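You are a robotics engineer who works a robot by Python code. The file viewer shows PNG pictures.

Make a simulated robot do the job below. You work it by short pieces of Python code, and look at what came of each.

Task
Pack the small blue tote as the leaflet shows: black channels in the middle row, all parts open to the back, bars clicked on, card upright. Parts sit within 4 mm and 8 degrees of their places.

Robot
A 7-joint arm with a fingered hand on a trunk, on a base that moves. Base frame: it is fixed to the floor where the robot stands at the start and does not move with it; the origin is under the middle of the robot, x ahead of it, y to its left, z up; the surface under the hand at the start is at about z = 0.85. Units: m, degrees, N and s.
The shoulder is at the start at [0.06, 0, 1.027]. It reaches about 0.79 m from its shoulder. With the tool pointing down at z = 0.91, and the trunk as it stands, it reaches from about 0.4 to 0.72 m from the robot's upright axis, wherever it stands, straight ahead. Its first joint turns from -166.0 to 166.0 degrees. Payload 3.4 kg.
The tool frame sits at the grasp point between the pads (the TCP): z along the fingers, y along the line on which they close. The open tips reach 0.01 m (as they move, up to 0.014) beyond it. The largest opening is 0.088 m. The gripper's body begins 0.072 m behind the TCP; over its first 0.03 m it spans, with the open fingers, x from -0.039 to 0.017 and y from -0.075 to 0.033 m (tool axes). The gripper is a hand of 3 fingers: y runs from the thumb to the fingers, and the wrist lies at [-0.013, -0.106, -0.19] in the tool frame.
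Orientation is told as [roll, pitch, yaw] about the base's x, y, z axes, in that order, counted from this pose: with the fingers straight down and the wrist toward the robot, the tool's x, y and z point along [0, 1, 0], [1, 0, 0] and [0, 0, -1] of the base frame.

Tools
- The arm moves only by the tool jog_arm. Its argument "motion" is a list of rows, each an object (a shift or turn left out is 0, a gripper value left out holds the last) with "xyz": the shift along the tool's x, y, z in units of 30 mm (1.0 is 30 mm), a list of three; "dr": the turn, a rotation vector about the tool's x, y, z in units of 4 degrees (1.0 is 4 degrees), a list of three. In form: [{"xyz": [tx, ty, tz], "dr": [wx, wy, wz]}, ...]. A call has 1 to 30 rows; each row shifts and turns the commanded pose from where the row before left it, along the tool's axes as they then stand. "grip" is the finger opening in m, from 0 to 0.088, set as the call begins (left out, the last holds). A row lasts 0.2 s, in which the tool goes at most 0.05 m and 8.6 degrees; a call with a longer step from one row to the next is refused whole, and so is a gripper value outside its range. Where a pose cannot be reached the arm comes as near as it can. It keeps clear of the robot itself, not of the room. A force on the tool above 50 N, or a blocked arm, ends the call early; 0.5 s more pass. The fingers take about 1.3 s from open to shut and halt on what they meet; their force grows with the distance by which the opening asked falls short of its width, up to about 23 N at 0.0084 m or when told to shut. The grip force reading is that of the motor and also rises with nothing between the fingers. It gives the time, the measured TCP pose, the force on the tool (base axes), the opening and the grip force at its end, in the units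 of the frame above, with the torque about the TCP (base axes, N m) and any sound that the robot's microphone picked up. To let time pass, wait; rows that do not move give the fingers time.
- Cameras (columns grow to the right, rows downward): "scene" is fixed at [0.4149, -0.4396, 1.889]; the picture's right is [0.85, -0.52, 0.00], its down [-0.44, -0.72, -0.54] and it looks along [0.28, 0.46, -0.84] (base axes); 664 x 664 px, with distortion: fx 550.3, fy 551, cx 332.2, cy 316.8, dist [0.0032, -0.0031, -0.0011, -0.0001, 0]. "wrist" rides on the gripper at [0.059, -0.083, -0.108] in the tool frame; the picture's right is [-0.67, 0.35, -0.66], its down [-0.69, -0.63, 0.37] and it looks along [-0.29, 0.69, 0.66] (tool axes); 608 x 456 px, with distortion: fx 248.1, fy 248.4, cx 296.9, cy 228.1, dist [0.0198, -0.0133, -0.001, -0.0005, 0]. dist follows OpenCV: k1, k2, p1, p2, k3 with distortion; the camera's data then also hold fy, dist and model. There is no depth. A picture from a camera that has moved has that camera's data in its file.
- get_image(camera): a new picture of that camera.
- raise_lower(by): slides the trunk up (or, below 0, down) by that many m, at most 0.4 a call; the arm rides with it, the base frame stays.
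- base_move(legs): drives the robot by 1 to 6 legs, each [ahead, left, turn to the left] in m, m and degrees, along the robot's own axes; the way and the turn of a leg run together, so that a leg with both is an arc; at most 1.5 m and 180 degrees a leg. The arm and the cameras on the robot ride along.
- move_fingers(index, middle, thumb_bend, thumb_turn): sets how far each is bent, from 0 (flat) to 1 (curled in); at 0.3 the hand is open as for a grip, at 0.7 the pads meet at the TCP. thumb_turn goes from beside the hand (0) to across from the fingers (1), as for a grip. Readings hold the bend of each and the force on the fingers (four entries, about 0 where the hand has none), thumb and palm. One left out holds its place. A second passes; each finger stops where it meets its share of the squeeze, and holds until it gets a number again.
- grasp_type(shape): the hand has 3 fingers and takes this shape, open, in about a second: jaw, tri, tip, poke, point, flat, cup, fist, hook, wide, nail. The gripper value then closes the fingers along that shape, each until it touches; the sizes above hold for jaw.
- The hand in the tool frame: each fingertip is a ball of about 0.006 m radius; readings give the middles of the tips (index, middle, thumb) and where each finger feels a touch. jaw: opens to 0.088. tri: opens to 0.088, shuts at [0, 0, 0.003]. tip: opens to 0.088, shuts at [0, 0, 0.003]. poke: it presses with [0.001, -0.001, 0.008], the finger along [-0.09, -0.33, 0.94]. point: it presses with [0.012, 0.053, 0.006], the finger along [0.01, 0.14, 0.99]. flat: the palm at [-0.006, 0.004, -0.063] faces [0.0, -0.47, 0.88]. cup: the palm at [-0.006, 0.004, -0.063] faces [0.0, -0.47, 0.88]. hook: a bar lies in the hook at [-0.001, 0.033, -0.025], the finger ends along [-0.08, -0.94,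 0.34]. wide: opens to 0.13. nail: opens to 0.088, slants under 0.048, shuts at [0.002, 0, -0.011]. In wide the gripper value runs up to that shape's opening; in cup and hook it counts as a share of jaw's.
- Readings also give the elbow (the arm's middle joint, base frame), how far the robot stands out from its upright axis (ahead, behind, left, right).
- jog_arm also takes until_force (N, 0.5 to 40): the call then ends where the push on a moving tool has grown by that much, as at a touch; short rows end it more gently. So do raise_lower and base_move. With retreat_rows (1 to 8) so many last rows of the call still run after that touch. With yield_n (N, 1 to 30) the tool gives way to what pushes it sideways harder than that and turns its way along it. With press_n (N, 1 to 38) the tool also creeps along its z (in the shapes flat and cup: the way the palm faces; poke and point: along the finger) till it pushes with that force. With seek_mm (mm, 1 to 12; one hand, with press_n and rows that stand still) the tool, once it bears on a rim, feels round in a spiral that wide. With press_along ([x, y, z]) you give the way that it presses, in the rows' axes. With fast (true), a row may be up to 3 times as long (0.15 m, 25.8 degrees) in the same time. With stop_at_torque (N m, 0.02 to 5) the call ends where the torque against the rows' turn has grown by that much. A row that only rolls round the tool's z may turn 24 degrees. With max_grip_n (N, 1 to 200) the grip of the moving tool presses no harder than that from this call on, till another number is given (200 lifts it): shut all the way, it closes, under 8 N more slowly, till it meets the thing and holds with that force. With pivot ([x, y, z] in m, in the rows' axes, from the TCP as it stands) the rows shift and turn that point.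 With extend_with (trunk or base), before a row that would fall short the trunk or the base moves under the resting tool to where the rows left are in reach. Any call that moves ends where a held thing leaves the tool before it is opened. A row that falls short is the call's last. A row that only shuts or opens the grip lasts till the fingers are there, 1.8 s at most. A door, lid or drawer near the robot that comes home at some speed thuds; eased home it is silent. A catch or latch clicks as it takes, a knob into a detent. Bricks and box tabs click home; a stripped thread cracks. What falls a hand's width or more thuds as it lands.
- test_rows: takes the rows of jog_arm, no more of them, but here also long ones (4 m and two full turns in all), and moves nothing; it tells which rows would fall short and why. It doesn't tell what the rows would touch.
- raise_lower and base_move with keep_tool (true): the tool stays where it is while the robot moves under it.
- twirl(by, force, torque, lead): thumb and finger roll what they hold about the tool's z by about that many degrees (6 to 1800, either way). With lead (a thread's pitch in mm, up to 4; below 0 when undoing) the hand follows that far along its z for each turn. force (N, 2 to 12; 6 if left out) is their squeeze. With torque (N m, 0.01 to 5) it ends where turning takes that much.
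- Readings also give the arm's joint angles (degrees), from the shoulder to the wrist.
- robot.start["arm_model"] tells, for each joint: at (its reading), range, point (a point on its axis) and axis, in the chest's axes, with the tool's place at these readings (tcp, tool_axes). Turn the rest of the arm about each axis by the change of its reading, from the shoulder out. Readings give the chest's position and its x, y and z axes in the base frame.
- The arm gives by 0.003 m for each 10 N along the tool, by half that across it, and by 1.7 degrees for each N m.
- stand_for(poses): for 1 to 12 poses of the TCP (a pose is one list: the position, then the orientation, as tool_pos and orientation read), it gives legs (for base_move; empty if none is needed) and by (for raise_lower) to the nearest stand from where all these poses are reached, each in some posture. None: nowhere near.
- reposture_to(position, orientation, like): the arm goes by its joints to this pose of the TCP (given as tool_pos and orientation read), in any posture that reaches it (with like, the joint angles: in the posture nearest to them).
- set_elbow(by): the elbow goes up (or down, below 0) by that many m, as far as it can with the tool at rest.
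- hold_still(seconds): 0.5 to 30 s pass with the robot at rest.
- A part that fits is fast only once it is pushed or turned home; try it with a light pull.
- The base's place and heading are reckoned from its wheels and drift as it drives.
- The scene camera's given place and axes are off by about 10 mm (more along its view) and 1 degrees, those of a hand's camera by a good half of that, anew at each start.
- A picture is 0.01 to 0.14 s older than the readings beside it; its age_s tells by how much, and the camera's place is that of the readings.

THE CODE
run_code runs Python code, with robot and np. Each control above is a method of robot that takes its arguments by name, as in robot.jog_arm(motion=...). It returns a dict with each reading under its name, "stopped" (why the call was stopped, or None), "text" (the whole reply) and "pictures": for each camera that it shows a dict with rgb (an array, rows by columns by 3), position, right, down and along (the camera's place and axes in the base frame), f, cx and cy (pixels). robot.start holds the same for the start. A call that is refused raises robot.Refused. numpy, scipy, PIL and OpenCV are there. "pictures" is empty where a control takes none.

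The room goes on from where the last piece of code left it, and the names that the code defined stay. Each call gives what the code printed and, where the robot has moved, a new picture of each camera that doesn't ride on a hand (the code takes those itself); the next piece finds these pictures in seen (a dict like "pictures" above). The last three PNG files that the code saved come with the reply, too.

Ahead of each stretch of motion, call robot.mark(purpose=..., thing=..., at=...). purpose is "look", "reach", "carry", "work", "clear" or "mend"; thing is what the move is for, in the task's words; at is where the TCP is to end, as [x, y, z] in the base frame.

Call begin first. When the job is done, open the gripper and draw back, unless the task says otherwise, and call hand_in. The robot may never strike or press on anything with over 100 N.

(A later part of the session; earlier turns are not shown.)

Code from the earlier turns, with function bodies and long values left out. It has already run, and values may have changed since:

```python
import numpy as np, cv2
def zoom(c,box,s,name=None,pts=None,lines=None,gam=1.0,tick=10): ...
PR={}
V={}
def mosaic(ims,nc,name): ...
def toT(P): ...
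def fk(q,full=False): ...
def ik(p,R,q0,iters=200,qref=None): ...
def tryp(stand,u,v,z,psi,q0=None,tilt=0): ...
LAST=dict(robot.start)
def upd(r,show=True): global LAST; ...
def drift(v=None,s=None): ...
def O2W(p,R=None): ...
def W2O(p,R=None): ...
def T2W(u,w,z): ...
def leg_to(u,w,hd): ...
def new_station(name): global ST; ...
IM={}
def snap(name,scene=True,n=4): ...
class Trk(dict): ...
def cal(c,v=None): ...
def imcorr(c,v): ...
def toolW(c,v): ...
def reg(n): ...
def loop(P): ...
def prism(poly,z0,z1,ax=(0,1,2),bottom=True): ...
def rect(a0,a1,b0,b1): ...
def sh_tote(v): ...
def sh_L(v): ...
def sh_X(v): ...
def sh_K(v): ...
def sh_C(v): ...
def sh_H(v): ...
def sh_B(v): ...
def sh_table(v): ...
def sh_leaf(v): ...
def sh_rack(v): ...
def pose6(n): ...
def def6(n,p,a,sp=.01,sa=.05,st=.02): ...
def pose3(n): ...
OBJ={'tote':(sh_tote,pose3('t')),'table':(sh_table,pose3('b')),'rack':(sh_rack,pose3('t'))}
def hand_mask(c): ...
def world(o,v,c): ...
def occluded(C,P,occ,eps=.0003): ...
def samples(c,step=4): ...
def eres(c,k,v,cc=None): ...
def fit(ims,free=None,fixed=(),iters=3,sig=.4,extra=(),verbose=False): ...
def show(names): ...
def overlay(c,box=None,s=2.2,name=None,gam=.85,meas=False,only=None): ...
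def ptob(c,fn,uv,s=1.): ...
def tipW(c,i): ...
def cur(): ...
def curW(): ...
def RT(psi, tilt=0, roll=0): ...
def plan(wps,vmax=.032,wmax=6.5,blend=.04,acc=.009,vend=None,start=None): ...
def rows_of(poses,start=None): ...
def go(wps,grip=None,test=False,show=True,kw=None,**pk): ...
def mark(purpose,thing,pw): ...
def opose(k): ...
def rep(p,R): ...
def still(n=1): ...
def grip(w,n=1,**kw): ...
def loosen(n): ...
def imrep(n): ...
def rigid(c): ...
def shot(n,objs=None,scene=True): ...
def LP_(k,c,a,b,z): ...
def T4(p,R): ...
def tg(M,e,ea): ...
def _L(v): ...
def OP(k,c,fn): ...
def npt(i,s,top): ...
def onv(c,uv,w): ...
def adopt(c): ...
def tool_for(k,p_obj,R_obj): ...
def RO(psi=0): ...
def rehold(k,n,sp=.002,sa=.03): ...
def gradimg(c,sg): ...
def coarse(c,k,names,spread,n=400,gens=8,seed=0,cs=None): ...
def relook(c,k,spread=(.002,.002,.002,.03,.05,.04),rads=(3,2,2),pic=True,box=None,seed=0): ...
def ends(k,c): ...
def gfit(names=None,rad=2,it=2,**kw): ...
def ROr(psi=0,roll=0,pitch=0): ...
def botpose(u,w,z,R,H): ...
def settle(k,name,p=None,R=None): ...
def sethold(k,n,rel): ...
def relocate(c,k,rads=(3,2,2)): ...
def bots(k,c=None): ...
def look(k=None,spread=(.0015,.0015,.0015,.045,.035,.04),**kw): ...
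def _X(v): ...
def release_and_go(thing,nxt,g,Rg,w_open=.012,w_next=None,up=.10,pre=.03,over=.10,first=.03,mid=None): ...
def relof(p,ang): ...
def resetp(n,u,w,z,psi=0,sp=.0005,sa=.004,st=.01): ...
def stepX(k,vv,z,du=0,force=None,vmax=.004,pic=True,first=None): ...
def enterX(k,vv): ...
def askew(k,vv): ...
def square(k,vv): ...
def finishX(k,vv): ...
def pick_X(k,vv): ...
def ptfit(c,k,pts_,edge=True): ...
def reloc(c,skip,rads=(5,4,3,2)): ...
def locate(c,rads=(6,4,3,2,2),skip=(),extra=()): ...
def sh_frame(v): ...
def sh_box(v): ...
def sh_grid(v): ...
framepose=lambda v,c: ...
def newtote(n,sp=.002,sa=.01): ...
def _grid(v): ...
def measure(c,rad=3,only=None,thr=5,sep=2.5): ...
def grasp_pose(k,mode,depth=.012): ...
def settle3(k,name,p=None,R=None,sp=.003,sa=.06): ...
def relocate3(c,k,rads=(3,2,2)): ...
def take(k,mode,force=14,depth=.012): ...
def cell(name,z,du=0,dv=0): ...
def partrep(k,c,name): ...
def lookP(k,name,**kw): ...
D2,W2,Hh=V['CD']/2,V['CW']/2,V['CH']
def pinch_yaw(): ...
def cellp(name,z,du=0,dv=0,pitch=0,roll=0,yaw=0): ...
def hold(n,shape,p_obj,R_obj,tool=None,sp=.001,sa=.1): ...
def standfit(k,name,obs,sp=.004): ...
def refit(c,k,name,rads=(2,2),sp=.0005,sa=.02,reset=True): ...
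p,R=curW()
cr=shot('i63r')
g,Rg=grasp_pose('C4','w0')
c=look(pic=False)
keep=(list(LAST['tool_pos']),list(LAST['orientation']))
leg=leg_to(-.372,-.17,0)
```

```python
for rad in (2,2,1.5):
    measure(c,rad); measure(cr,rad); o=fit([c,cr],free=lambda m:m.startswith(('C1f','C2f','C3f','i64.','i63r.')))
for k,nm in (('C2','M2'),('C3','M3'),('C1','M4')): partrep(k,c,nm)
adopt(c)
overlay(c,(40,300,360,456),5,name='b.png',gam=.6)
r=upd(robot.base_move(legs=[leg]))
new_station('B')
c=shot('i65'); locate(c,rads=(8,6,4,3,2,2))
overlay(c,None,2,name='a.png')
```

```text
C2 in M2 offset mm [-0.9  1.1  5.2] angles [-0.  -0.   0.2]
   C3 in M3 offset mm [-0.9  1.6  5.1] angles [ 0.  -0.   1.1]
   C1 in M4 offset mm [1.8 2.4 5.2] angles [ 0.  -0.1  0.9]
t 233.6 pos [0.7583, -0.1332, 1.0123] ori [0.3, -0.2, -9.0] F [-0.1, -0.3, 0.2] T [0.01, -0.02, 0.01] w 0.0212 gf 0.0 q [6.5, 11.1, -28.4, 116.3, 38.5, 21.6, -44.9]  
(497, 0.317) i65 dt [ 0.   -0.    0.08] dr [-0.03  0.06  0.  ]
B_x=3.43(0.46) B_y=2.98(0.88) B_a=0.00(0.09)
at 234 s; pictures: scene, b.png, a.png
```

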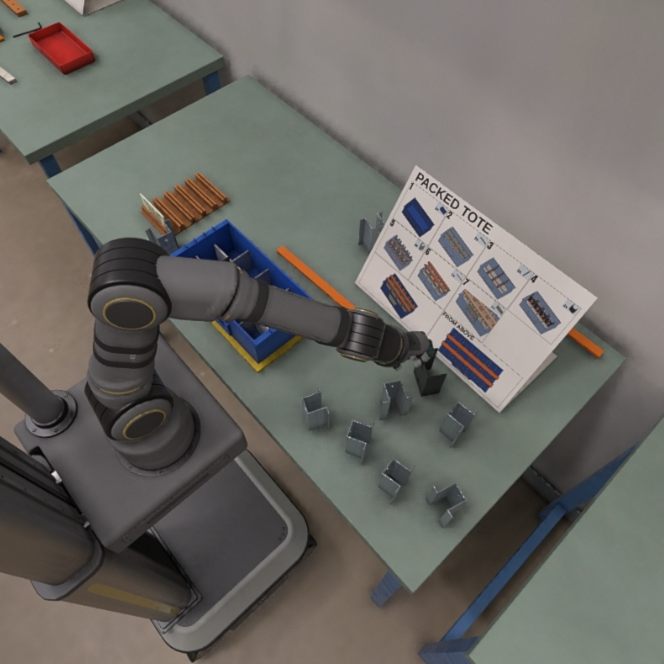

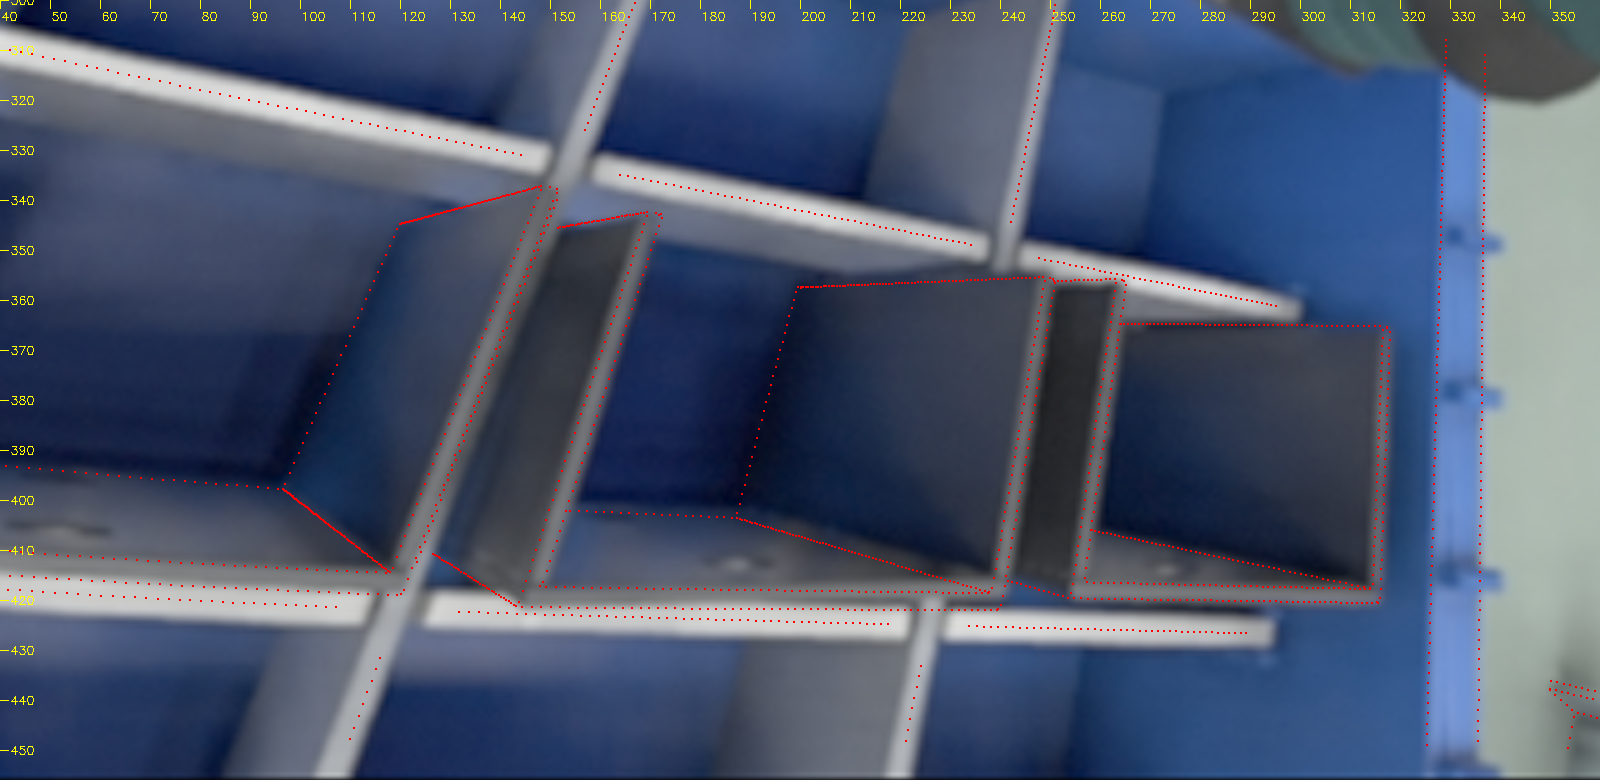

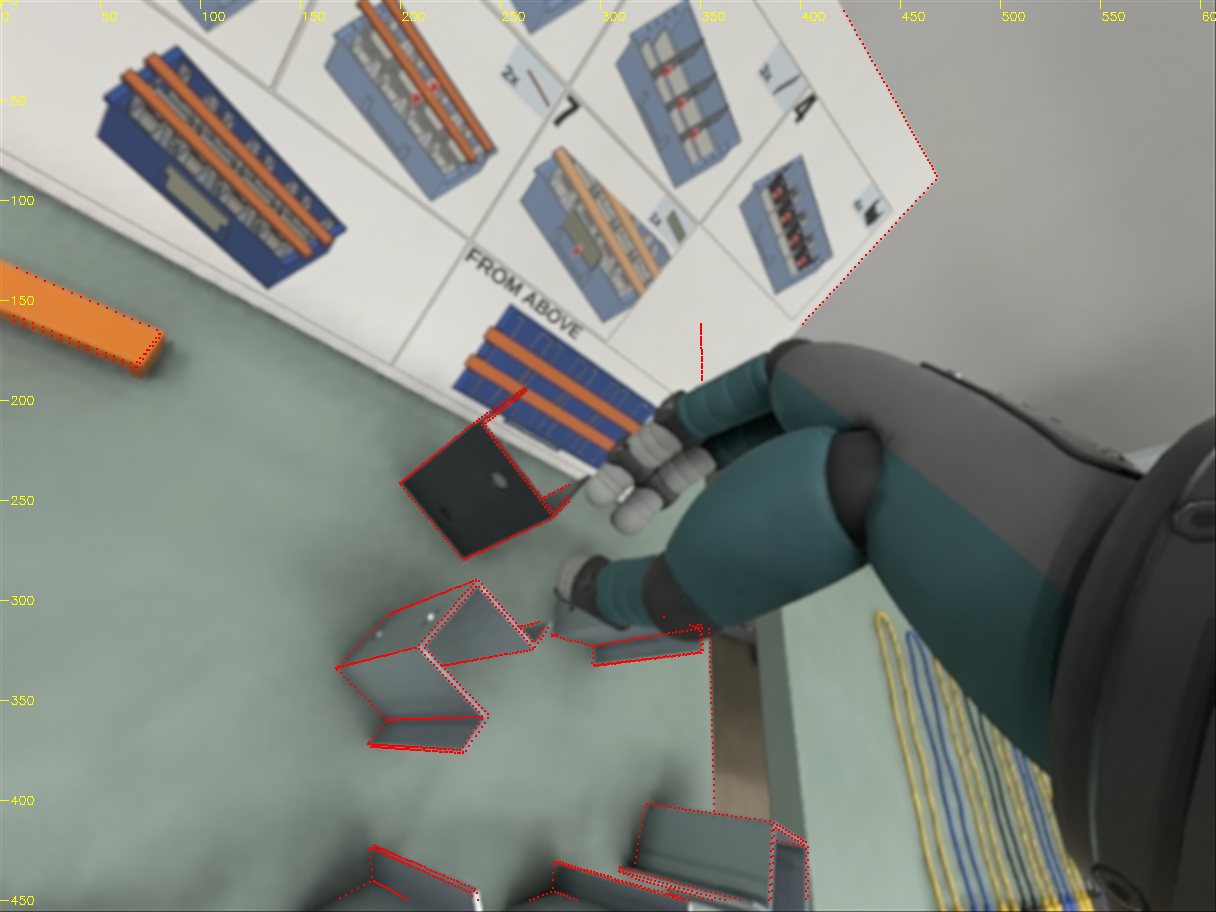

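```python
g,Rg=grasp_pose('C4','w0')
mark('reach','black channel',g)
go([(g+[0,0,.06],Rg),(g+[0,0,.03],Rg)],blend=.025)
c=look(pic=False); relocate3(c,'C4')
overlay(c,(100,130,450,456),3,name='a.png',gam=.7)
```

```text
t 235.5 pos [0.8158, -0.1293, 0.9562] ori [0.2, -0.1, -20.2] F [0.0, -0.2, 0.8] T [-0.03, 0.0, 0.0] w 0.0212 gf 0.1 q [2.4, 28.4, -28.2, 106.1, 38.6, 13.7, -27.3]  
   {"joints allow a turn about the tool's z of": [120.0, -120.0]}
   rows 7 err mm [ 1.  -1.9 -1. ] deg [ 0.15 -0.16  0.1 ] T-frame [ 138.5 -394.   107.4]
i65 (419, 0.229) i65 dt [ 0.37  0.2  -0.61] dr [-0.07 -0.07  0.07]
(449, 0.183) C4 [ 153.5 -401.1    0.1] [  0.04   0.   -31.52] tool [ 138.8 -393.4  107.2] [179.76  -0.14  58.76]
at 235 s; pictures: scene, a.png
```

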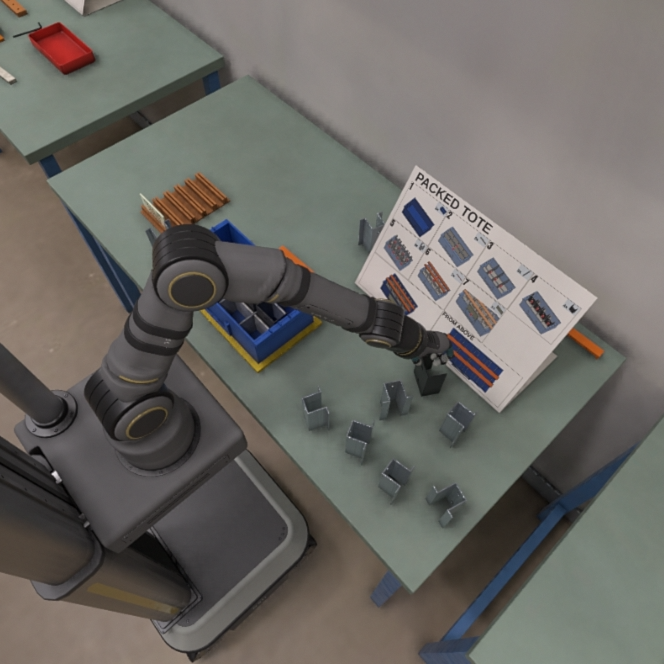

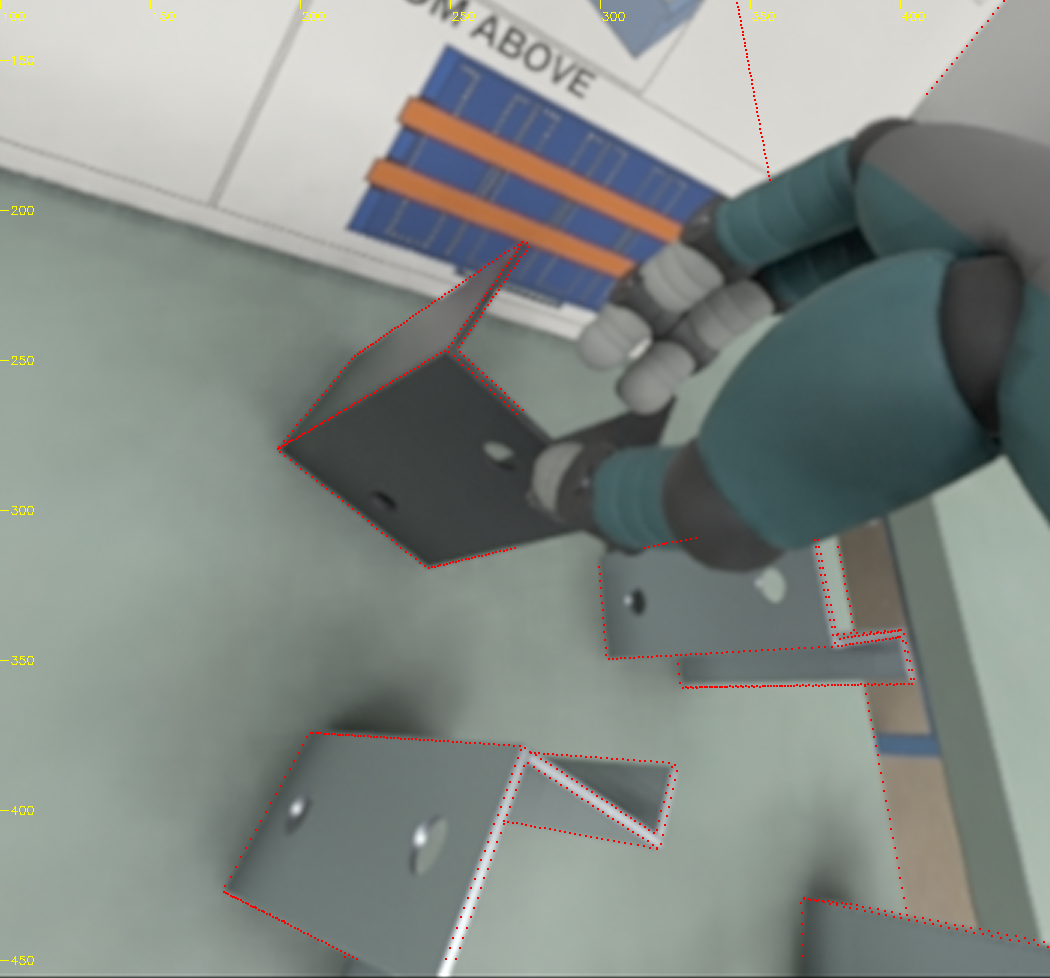

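```python
take('C4','w0',force=12,depth=.013)
p,R=curW()
a,B=OBJ['C4'][1].rel(V); ax=B@np.array([0,1,0])*np.radians(7.0)
V['hC4p'],V['hC4q'],V['hC4a']=ax
pe,Re=tool_for('C4',*cellp('M1',0.120,0,-.004,1.))
mark('carry','black channel',tool_for('C4',*cell('M1',0.005))[0])
wps=[(p+[0,0,.135],R),(pe+[0,0,.008],Re)]
go(wps,test=True,blend=.03,wmax=7)
go(wps,blend=.03,wmax=7)
c=lookP('C4','M1',sp=.0008,sa=.1,rads=(8,6,4,3,2,2))
```

```text
t 236.8 pos [0.8146, -0.1256, 0.9259] ori [0.2, 0.3, -20.7] F [0.0, -0.5, 0.7] T [0.05, 0.01, -0.02] w 0.0212 gf 0.0 q [7.2, 31.2, -22.0, 106.9, 41.5, 9.4, -30.3]  
   {"joints allow a turn about the tool's z of": [120.0, -120.0]}
   rows 5 err mm [-0.4  1.6 -0.4] deg [ 0.25  0.22 -0.25] T-frame [ 138.  -390.2   77.1]
t 238.4 pos [0.8146, -0.1257, 0.9246] ori [0.2, 0.3, -20.7] F [0.6, 0.2, 0.2] T [-0.03, 0.02, 0.02] w 0.0026 gf 11.6 q [7.4, 31.2, -21.8, 106.9, 41.6, 9.2, -30.4]  
   {'mean force': [-0.03, 0.26, 0.04], 'touch': [[0.0051, 0.0, 0.0021], [-0.0099, -0.0003, 0.003], [-0.0004, -0.003, 0.0018]], "joints allow a turn about the tool's z of": [120.0, -120.0]}
   tips [[0.0054, 0.0036, 0.002], [-0.0085, 0.0048, 0.003], [0.0, -0.0077, 0.0019]] [5.4, 3.6, 0.1, 0.0, 9.2, 0.0]
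24 every row is in reach
fingertips at the last pose, as now bent (base frame): [[0.569, 0.332, 1.052], [0.572, 0.319, 1.051], [0.559, 0.325, 1.051]]
t 244.4 pos [0.5668, 0.3249, 1.0537] ori [0.2, -5.5, 10.8] F [-0.6, 0.0, -2.0] T [-0.02, 0.02, -0.01] w 0.0013 gf 12.4 q [-58.4, -1.7, -1.8, 123.6, -52.9, 44.8, 91.2]  
   {'touch': [[0.0041, 0.0009, 0.0017], [-0.0087, 0.0001, 0.0032], [-0.001, -0.0034, 0.0013]], "joints allow a turn about the tool's z of": [150.0, -30.0]}
   rows 24 err mm [-0.3 -1.4  0.9] deg [-0.02  0.2  -0.02] T-frame [-18.6  99.6 204.9]
i66 (923, 0.209) i66 dt [0.52 0.21 0.21] dr [ 0.06  0.05 -0.11]
   C4 [-10.4  99.7 127.4] [ 1.8  7.5 -5.5] in hand [ 0.   0.1 78.4] sd [0.1 0.3 0.4]
   good 0.88 [4.9, 5.3, 0.0, 0.1, 10.3, 0.0]
   C4 in M1 offset mm [-10.3  -3.9 127.4] angles [ 1.8  7.5 -5.5]
at 244 s; pictures: scene, a.png
```

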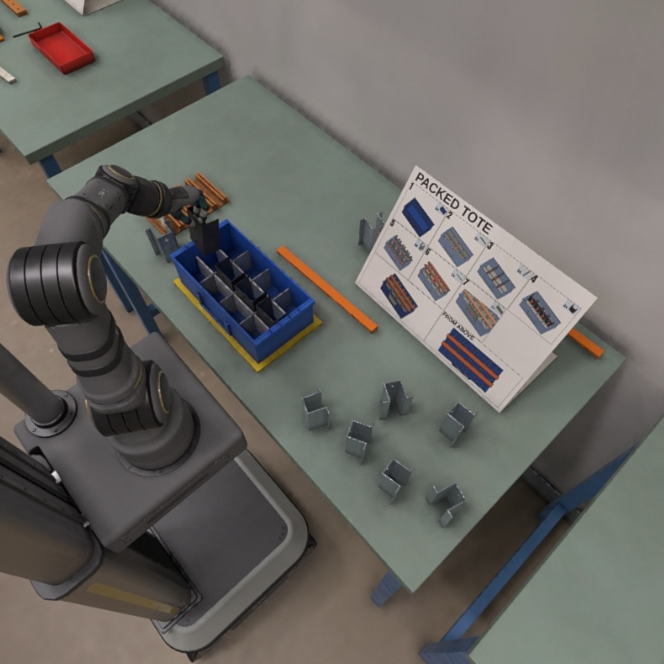

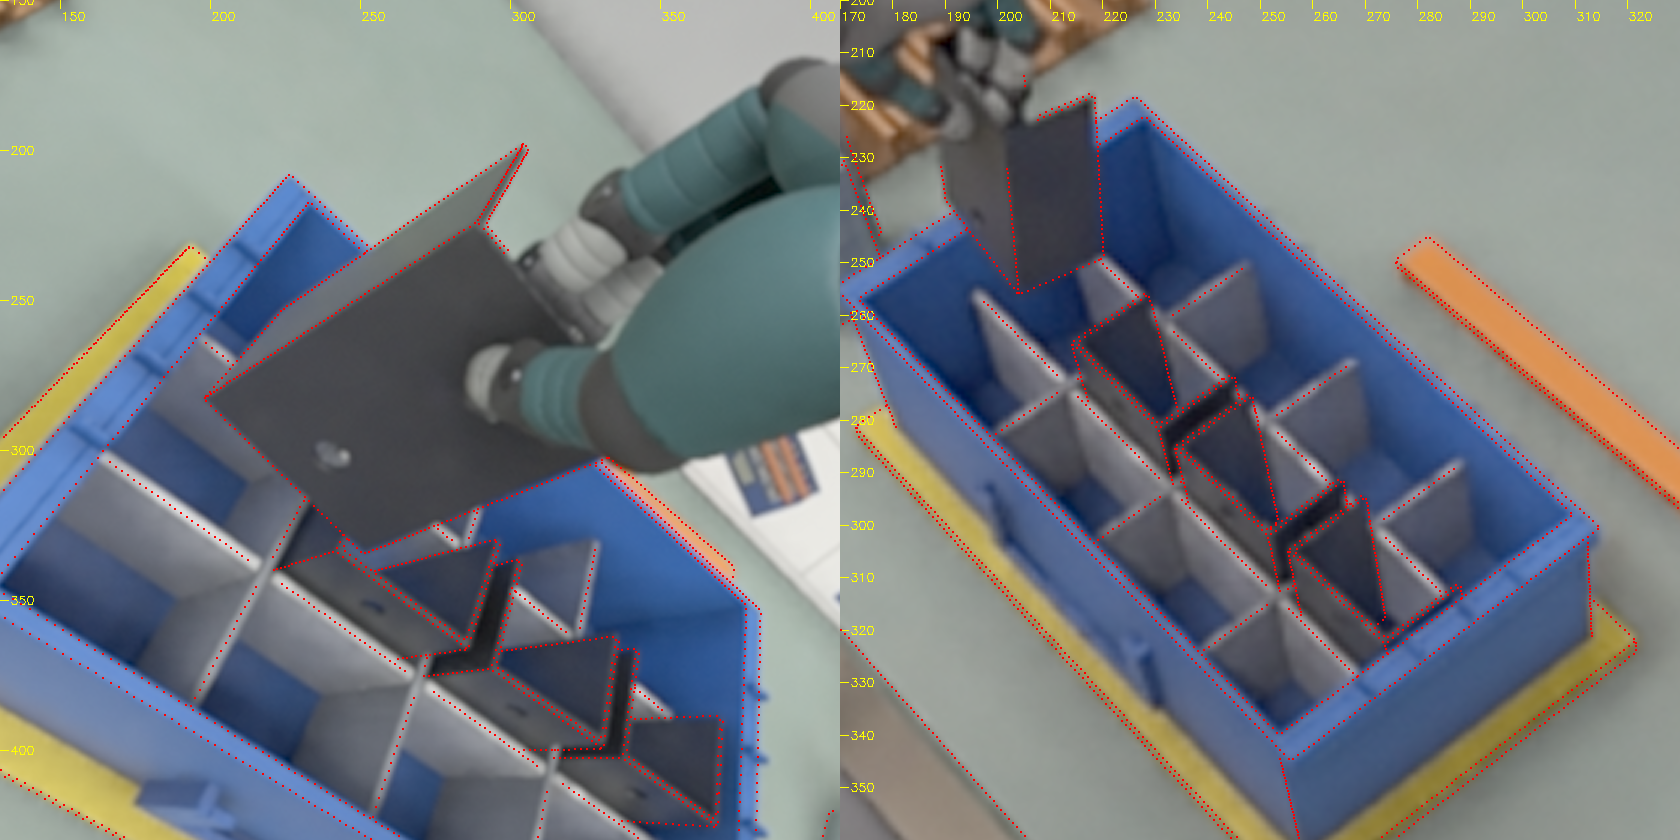

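```python
wps=[tool_for('C4',*cellp('M1',0.113,0,-.003,2.)),tool_for('C4',*cellp('M1',0.075,0,-.002,2.))]
go(wps,vmax=.012,wmax=3,blend=.008,acc=.005)
c=lookP('C4','M1',sp=.0005,sa=.04,rads=(4,3,2,2))
```

```text
t 246.6 pos [0.5687, 0.3298, 1.0008] ori [-2.2, -10.8, 16.6] F [0.7, -0.5, -2.2] T [-0.02, -0.02, -0.01] w 0.0008 gf 11.8 q [-58.7, 5.0, -0.5, 129.9, -74.1, 38.8, 110.3]  
   {'touch': [[0.0039, 0.0011, 0.0019], [-0.0089, -0.0013, 0.0024], [-0.001, -0.0025, 0.0033]], "joints allow a turn about the tool's z of": [170.0, -40.0]}
   rows 9 err mm [-0.8  0.9  0.1] deg [-0.15  0.04 -0.06] T-frame [-15.8 104.  152. ]
i67 (849, 0.302) i67 dt [0.39 0.34 0.5 ] dr [ 0.04  0.1  -0.06]
   C4 [ -6.7 103.   73.8] [ 0.47  6.9  -1.26] in hand [ 1.1 -6.4 78.1] sd [0.2 0.3 0.3]
   good 0.53 [5.4, 5.1, 0.0, 0.1, 10.7, 0.1]
   C4 in M1 offset mm [-6.6 -0.6 73.8] angles [ 0.5  6.9 -1.3]
at 247 s; pictures: scene, a.png
```

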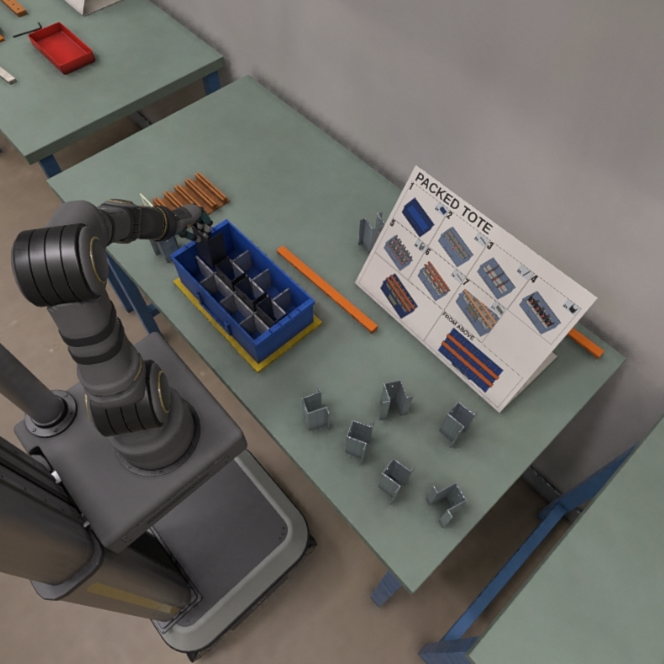

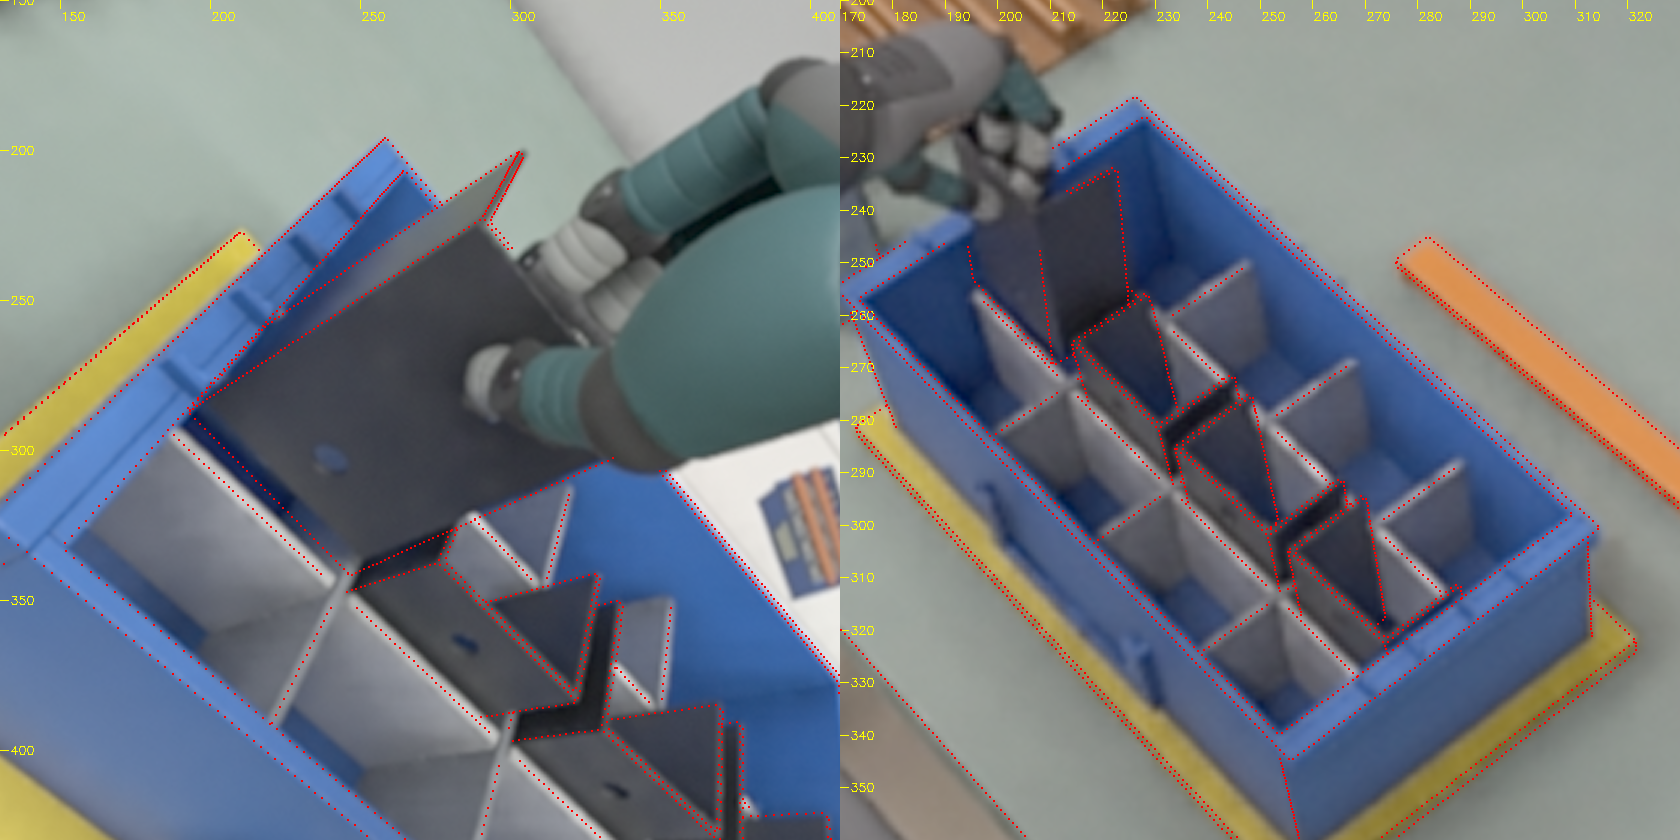

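```python
refit(c,'C4','M1',rads=(1.5,1.5),sp=.0003,sa=.01)
mosaic([overlay(c,(180,180,340,360),5,gam=.6),zoom(cal(c),(180,180,340,360),5,gam=.6)],2,'a.png')
```

```text
C4 in M1 offset mm [-1.4 -0.7 74.5] angles [ 0.4  2.8 -0.9]
at 247 s; pictures: a.png
```

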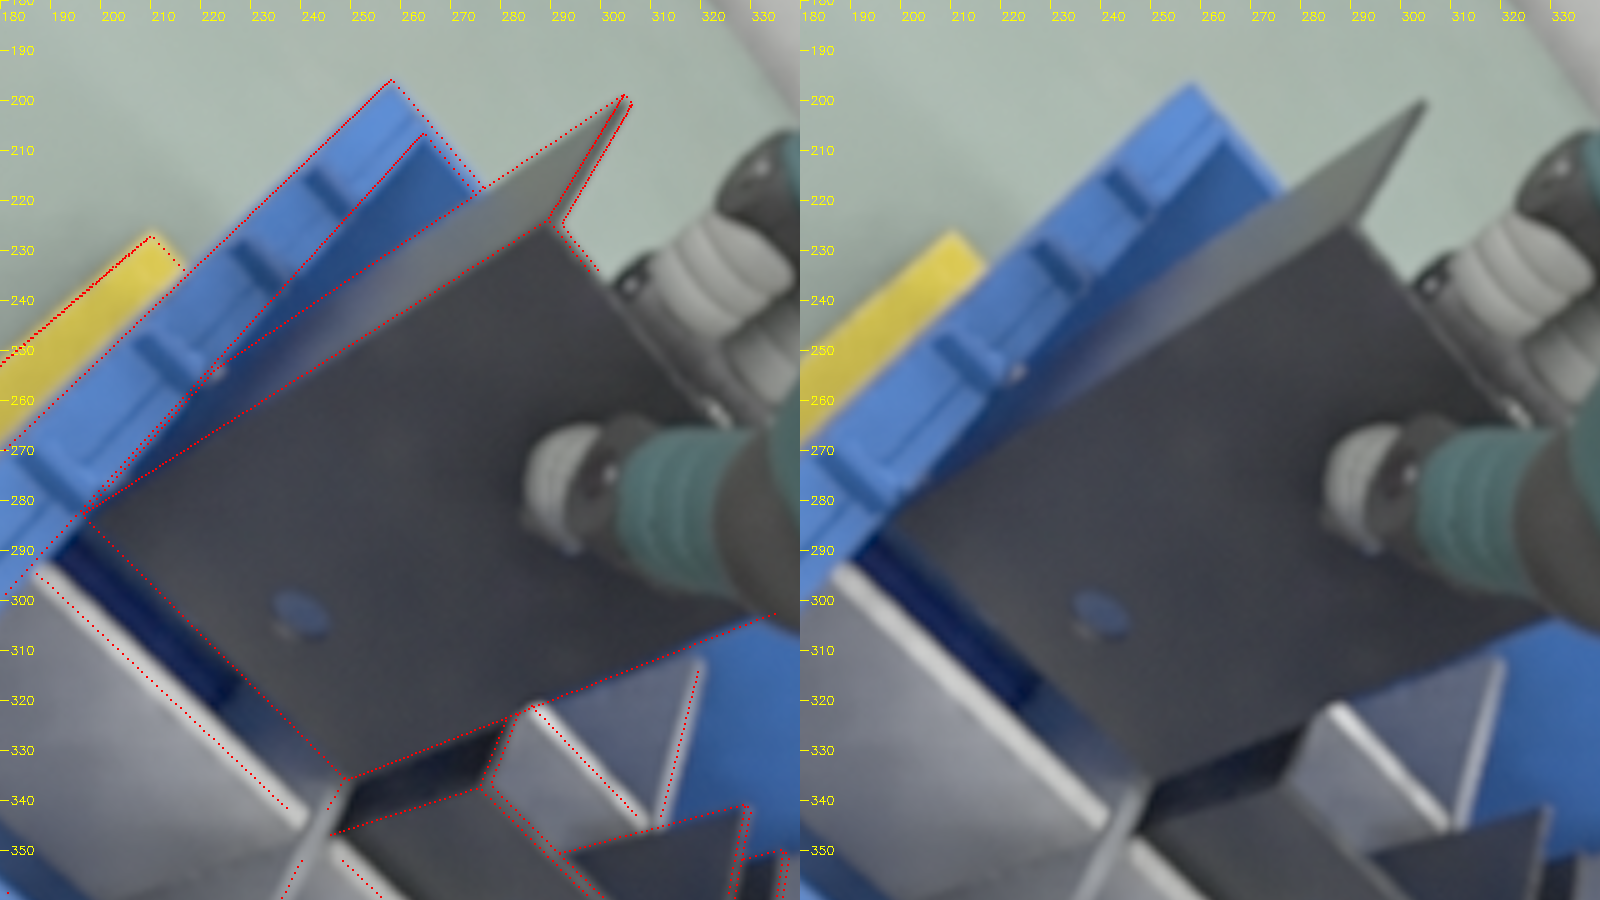

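```python
go([tool_for('C4',*cellp('M1',0.068,-.0005,-.0003,2.)),tool_for('C4',*cellp('M1',0.018,-.0005,-.0003,1.5))],vmax=.0048,blend=.003,kw=dict(until_force=3))
c=lookP('C4','M1',sp=.0003,sa=.012,rads=(1.5,1.5))
```

```text
t 248.0 pos [0.5691, 0.3298, 0.9878] ori [-2.7, -11.8, 17.8] F [0.1, 0.4, -1.1] T [-0.02, -0.03, 0.0] w 0.0015 gf 12.0 q [-59.0, 6.9, -0.4, 131.2, -79.4, 38.5, 115.6] STOP stopped in row 5: the force on the tool changed by as much as was asked; the commanded pose now lies on the row's line, as far along as the tool got
   {'touch': [[0.0041, 0.001, 0.002], [-0.0101, -0.0005, 0.0028], [-0.0008, -0.0031, 0.0028]], "joints allow a turn about the tool's z of": [170.0, -280.0], 'stopped in row 5': "the force on the tool changed by as much as was asked; the commanded pose now lies on the row's line, as far along as the tool got"}
   rows 12 err mm [ 0.7 -0.8 44. ] deg [-0.02  0.17  0.3 ] T-frame [-15.4 103.9 139. ]
i68 (782, 0.342) i68 dt [-0.8  -0.13 -0.89] dr [-0.02  0.12 -0.2 ]
   C4 [ -2.  102.7  61.5] [ 0.18  2.42 -0.28] in hand [ 0.7 -2.4 78.4] sd [0.1 0.2 0.3]
   good 0.34 [5.9, 4.8, 0.0, 0.0, 10.8, 0.1]
   C4 in M1 offset mm [-1.9 -0.9 61.5] angles [ 0.2  2.4 -0.3]
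at 248 s; pictures: scene, a.png
```

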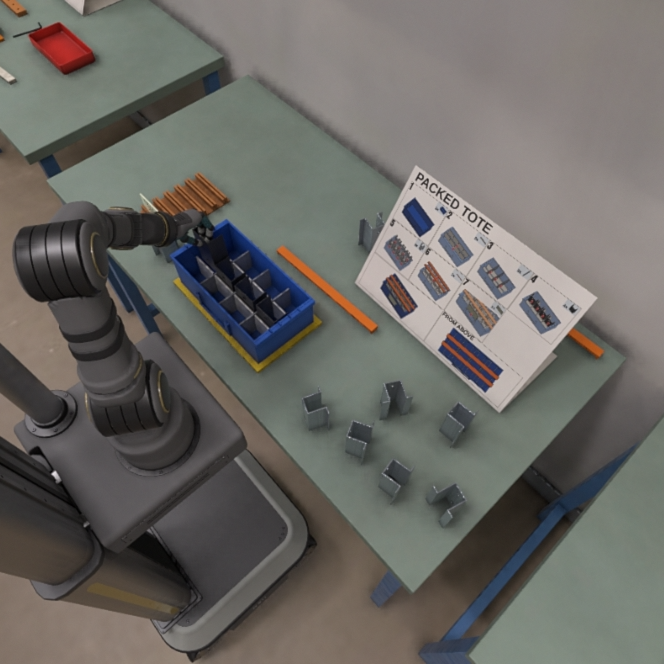

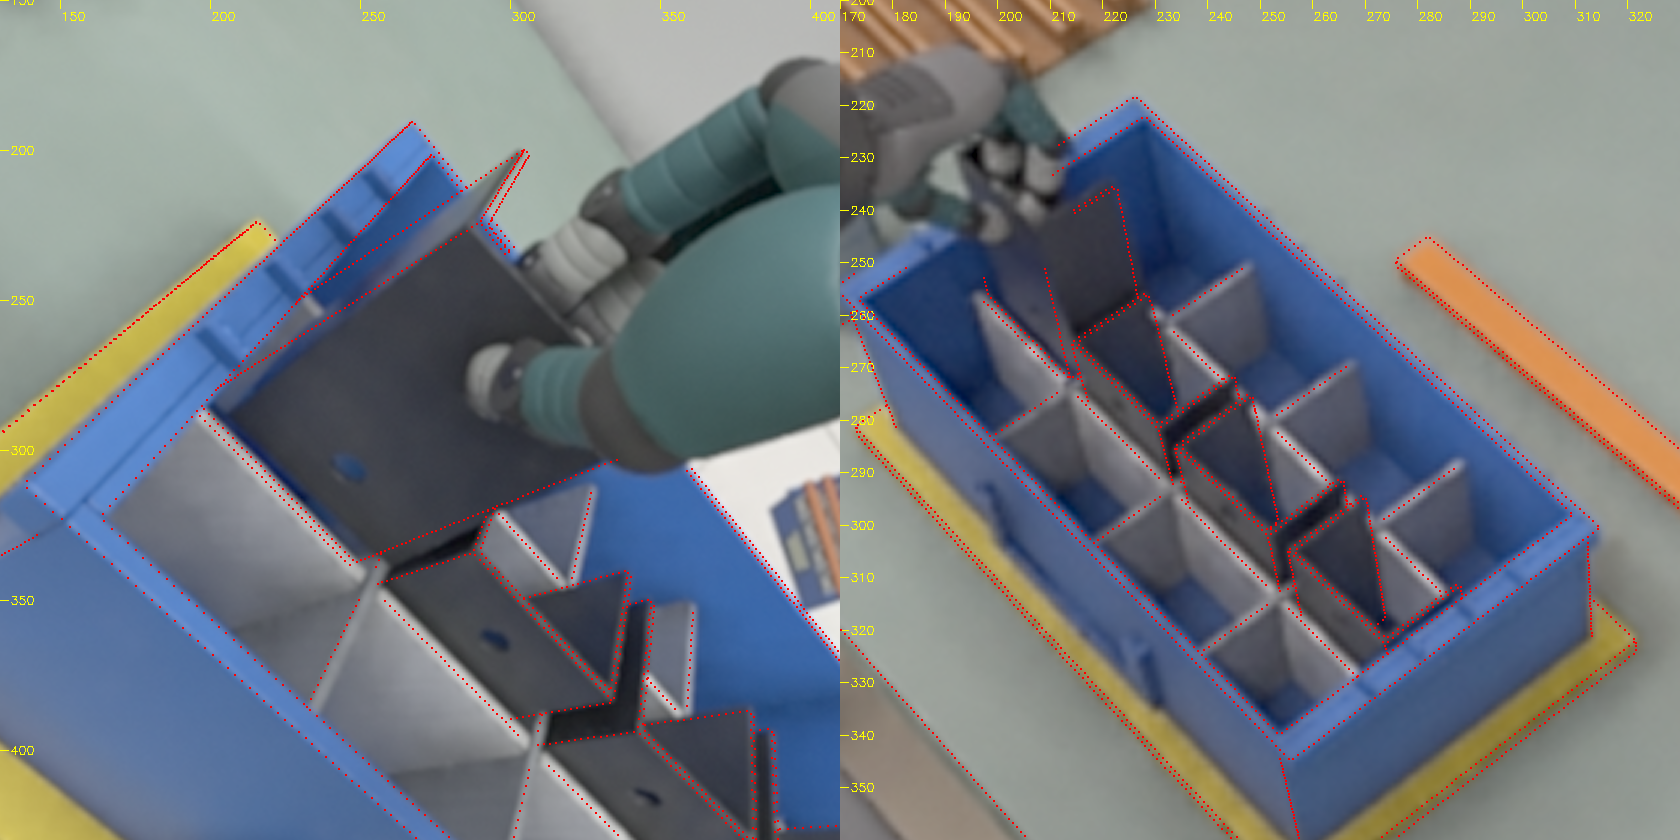

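```python
mosaic([zoom(cal(c),(180,180,340,360),5.5,gam=.6),zoom(cal(IM['i68_s']),(180,215,250,294),12.5,gam=.6)],2,'a.png')
```

```text
at 248 s; pictures: a.png
```

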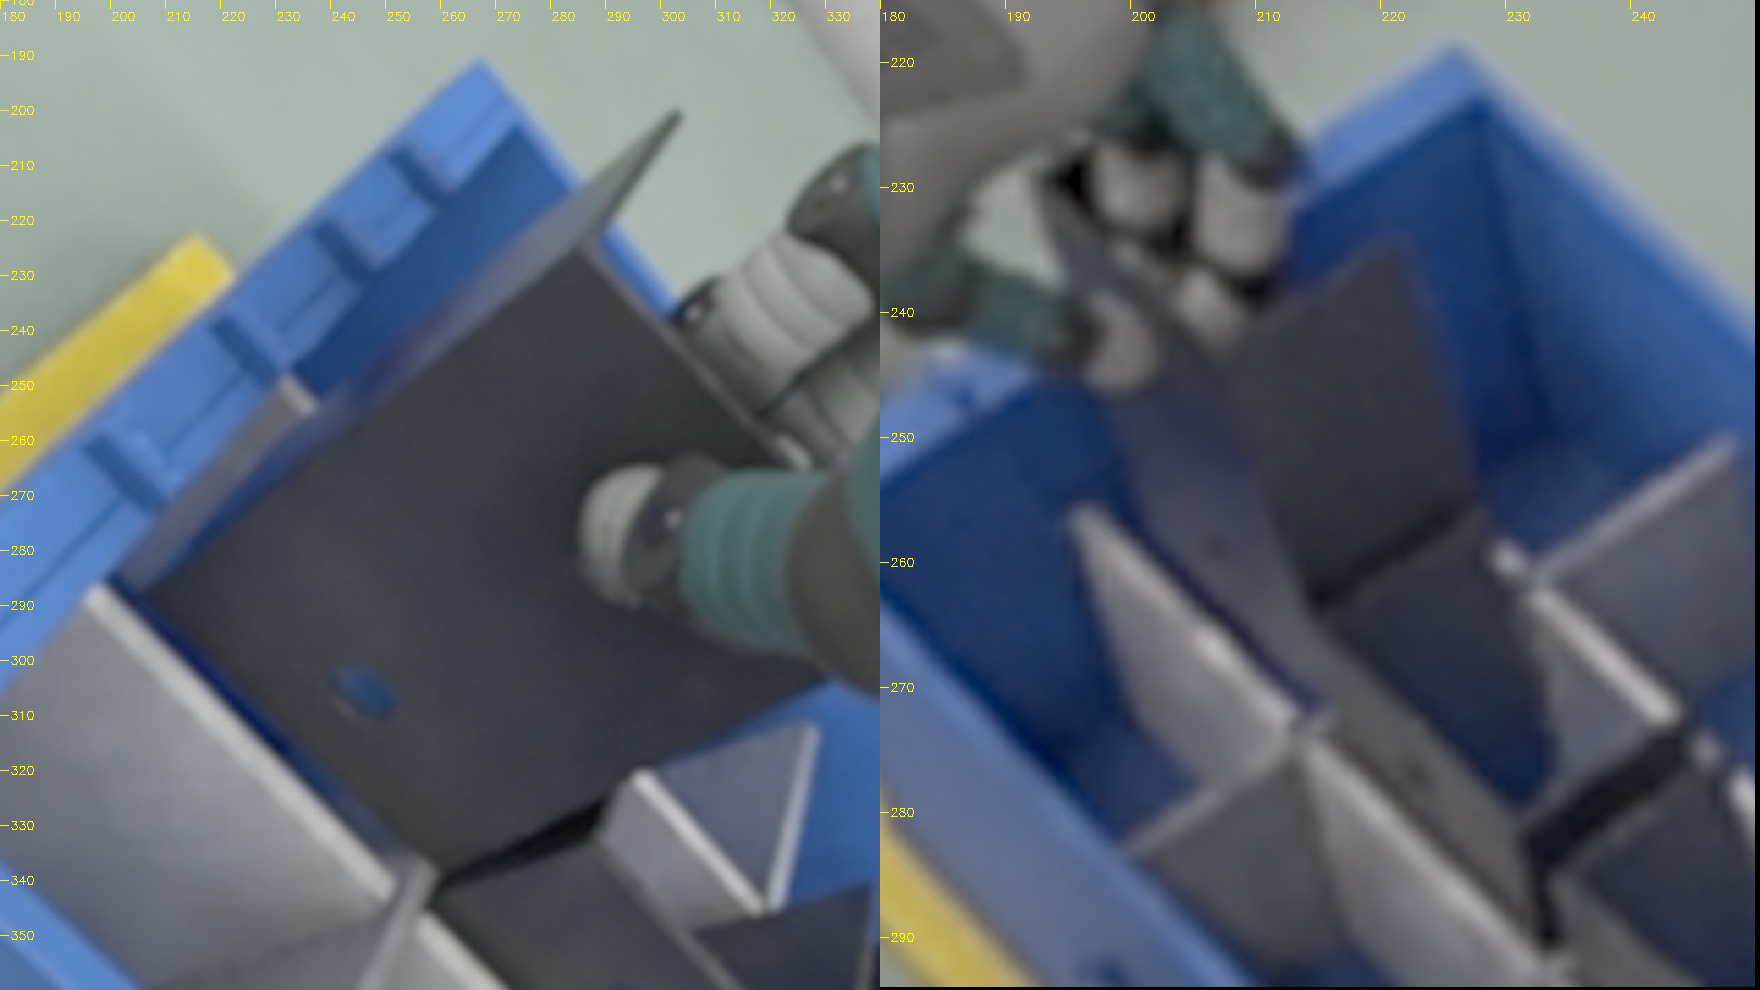

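```python
ptfit(c,'C4',[((-D2,W2,Hh),(285.3,225)),((D2,W2-.001,Hh),(303.5,200.5)),((-D2,W2,0),(206,289)),((-D2,-W2,0),(260,341.5))],edge=False)
partrep('C4',c,'M1')
for m in 'xyz': PR['hi68_'+m]=(0,.001)
for m in 'apq': PR['hi68_'+m]=(0,.2)
ptfit(c,'C4',[((-D2,W2,Hh),(285.3,225)),((D2,W2-.001,Hh),(303.5,200.5)),((-D2,W2,0),(206,289)),((-D2,-W2,0),(260,341.5))])
partrep('C4',c,'M1')
p,R=opose('C4'); print((toT(np.array([p+R@[a,b,0] for a in (-D2,D2) for b in (-W2,W2)]))*1000).round(1))
mosaic([overlay(c,(180,180,340,360),5.5,gam=.6),overlay(IM['i68_s'],(180,215,250,294),12.5,gam=.6)],2,'a.png')
print({k:round(V[k],4) for k in V if k[0] in 'gLX' and len(k)<6})
```

```text
[array([-0.4, -0.5]), array([1.2, 0.7]), array([-1.2,  1.1]), array([ 0. , -1.3])]
C4 [ 1.2 93.7 63.1] [-6.02  0.03 -1.47]
   C4 in M1 offset mm [ 1.3 -9.9 63.1] angles [-6.   0.  -1.5]
[array([-0.6, -0.7]), array([1.3, 0.8]), array([-0.7,  1.1]), array([ 0.3, -1.2])]
C4 [ 1.5 94.2 63. ] [-5.93  0.2  -1.07]
   C4 in M1 offset mm [ 1.6 -9.4 63. ] angles [-5.9  0.2 -1.1]
[[-18.   65.7  66.1]
 [-17.  123.3  60.1]
 [ 20.   65.   65.9]
 [ 21.  122.6  59.9]]
{'Lo': np.float64(0.1405), 'g1': 0.0125, 'g2': 0.036, 'gt': 0.002, 'gh': 0.004, 'LL': np.float64(0.2722), 'LH': np.float64(0.0597), 'LT': np.float64(0.003), 'LP': np.float64(0.0691), 'LN': np.float64(0.0039), 'LD': np.float64(0.0304), 'XL': np.float64(0.143), 'XH': np.float64(0.0599), 'XP': np.float64(0.0245), 'L1x': np.float64(0.688), 'L1y': np.float64(0.5863), 'L1z': np.float64(0.9131), 'L1a': np.float64(0.189), 'L1p': np.float64(0.0), 'L1q': np.float64(0.0014), 'L2x': np.float64(0.6565), 'L2y': np.float64(0.5802), 'L2z': np.float64(0.9133), 'L2a': np.float64(0.1892), 'L2p': np.float64(0.0003), 'L2q': np.float64(-0.005), 'X1x': np.float64(0.6251), 'X1y':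 np.float64(0.5742), 'X1z': np.float64(0.9127), 'X1a': np.float64(0.1883), 'X1p': np.float64(-0.0028), 'X1q': np.float64(0.001), 'X2x': np.float64(0.5936), 'X2y': np.float64(0.5679), 'X2z': np.float64(0.9129), 'X2a': np.float64(0.1887), 'X2p': np.float64(-0.0016), 'X2q': np.float64(0.0028), 'X3x': np.float64(0.5621), 'X3y': np.float64(0.5618), 'X3z': np.float64(0.9128), 'X3a': np.float64(0.1886), 'X3p': np.float64(-0.0019), 'X3q': np.float64(0.0048), 'LC': np.float64(0.0014), 'LM': np.float64(0.0013), 'LMz': np.float64(0.002), 'XD': np.float64(0.0308), 'L1px': np.float64(0.6323), 'L1py': np.float64(0.2379), 'L1pz': np.float64(0.9141), 'L1pa': np.float64(0.1896), 'L1pp': np.float64(0.0004), 'L1pq': np.float64(0.0046), 'L2px': np.float64(0.5838), 'L2py': np.float64(0.2287), 'L2pz': np.float64(0.9137), 'L2pa': np.float64(0.1878), 'L2pp': np.float64(0.0044), 'L2pq': np.float64(0.0022), 'X1px': np.float64(0.6078), 'X1py': np.float64(0.2328), 'X1pz': np.float64(0.9138), 'X1pa': np.float64(-1.3813), 'X1pp': 0, 'X1pq': 0, 'X2px': np.float64(0.6208), 'X2py': np.float64(0.165), 'X2pz': np.float64(0.9138), 'X2pa': np.float64(-1.3813), 'X2pp': 0, 'X2pq': 0, 'X3px': np.float64(0.5947), 'X3py': np.float64(0.3011), 'X3pz': np.float64(0.9138), 'X3pa': np.float64(-1.3813), 'X3pp': 0, 'X3pq': 0, 'gL1': np.float64(0.0244), 'gL2': np.float64(-0.0247), 'gX1': np.float64(-0.0001), 'gX2': np.float64(-0.0693), 'gX3': np.float64(0.0696), 'gz': np.float64(0.0652)}
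at 248 s; pictures: a.png
```

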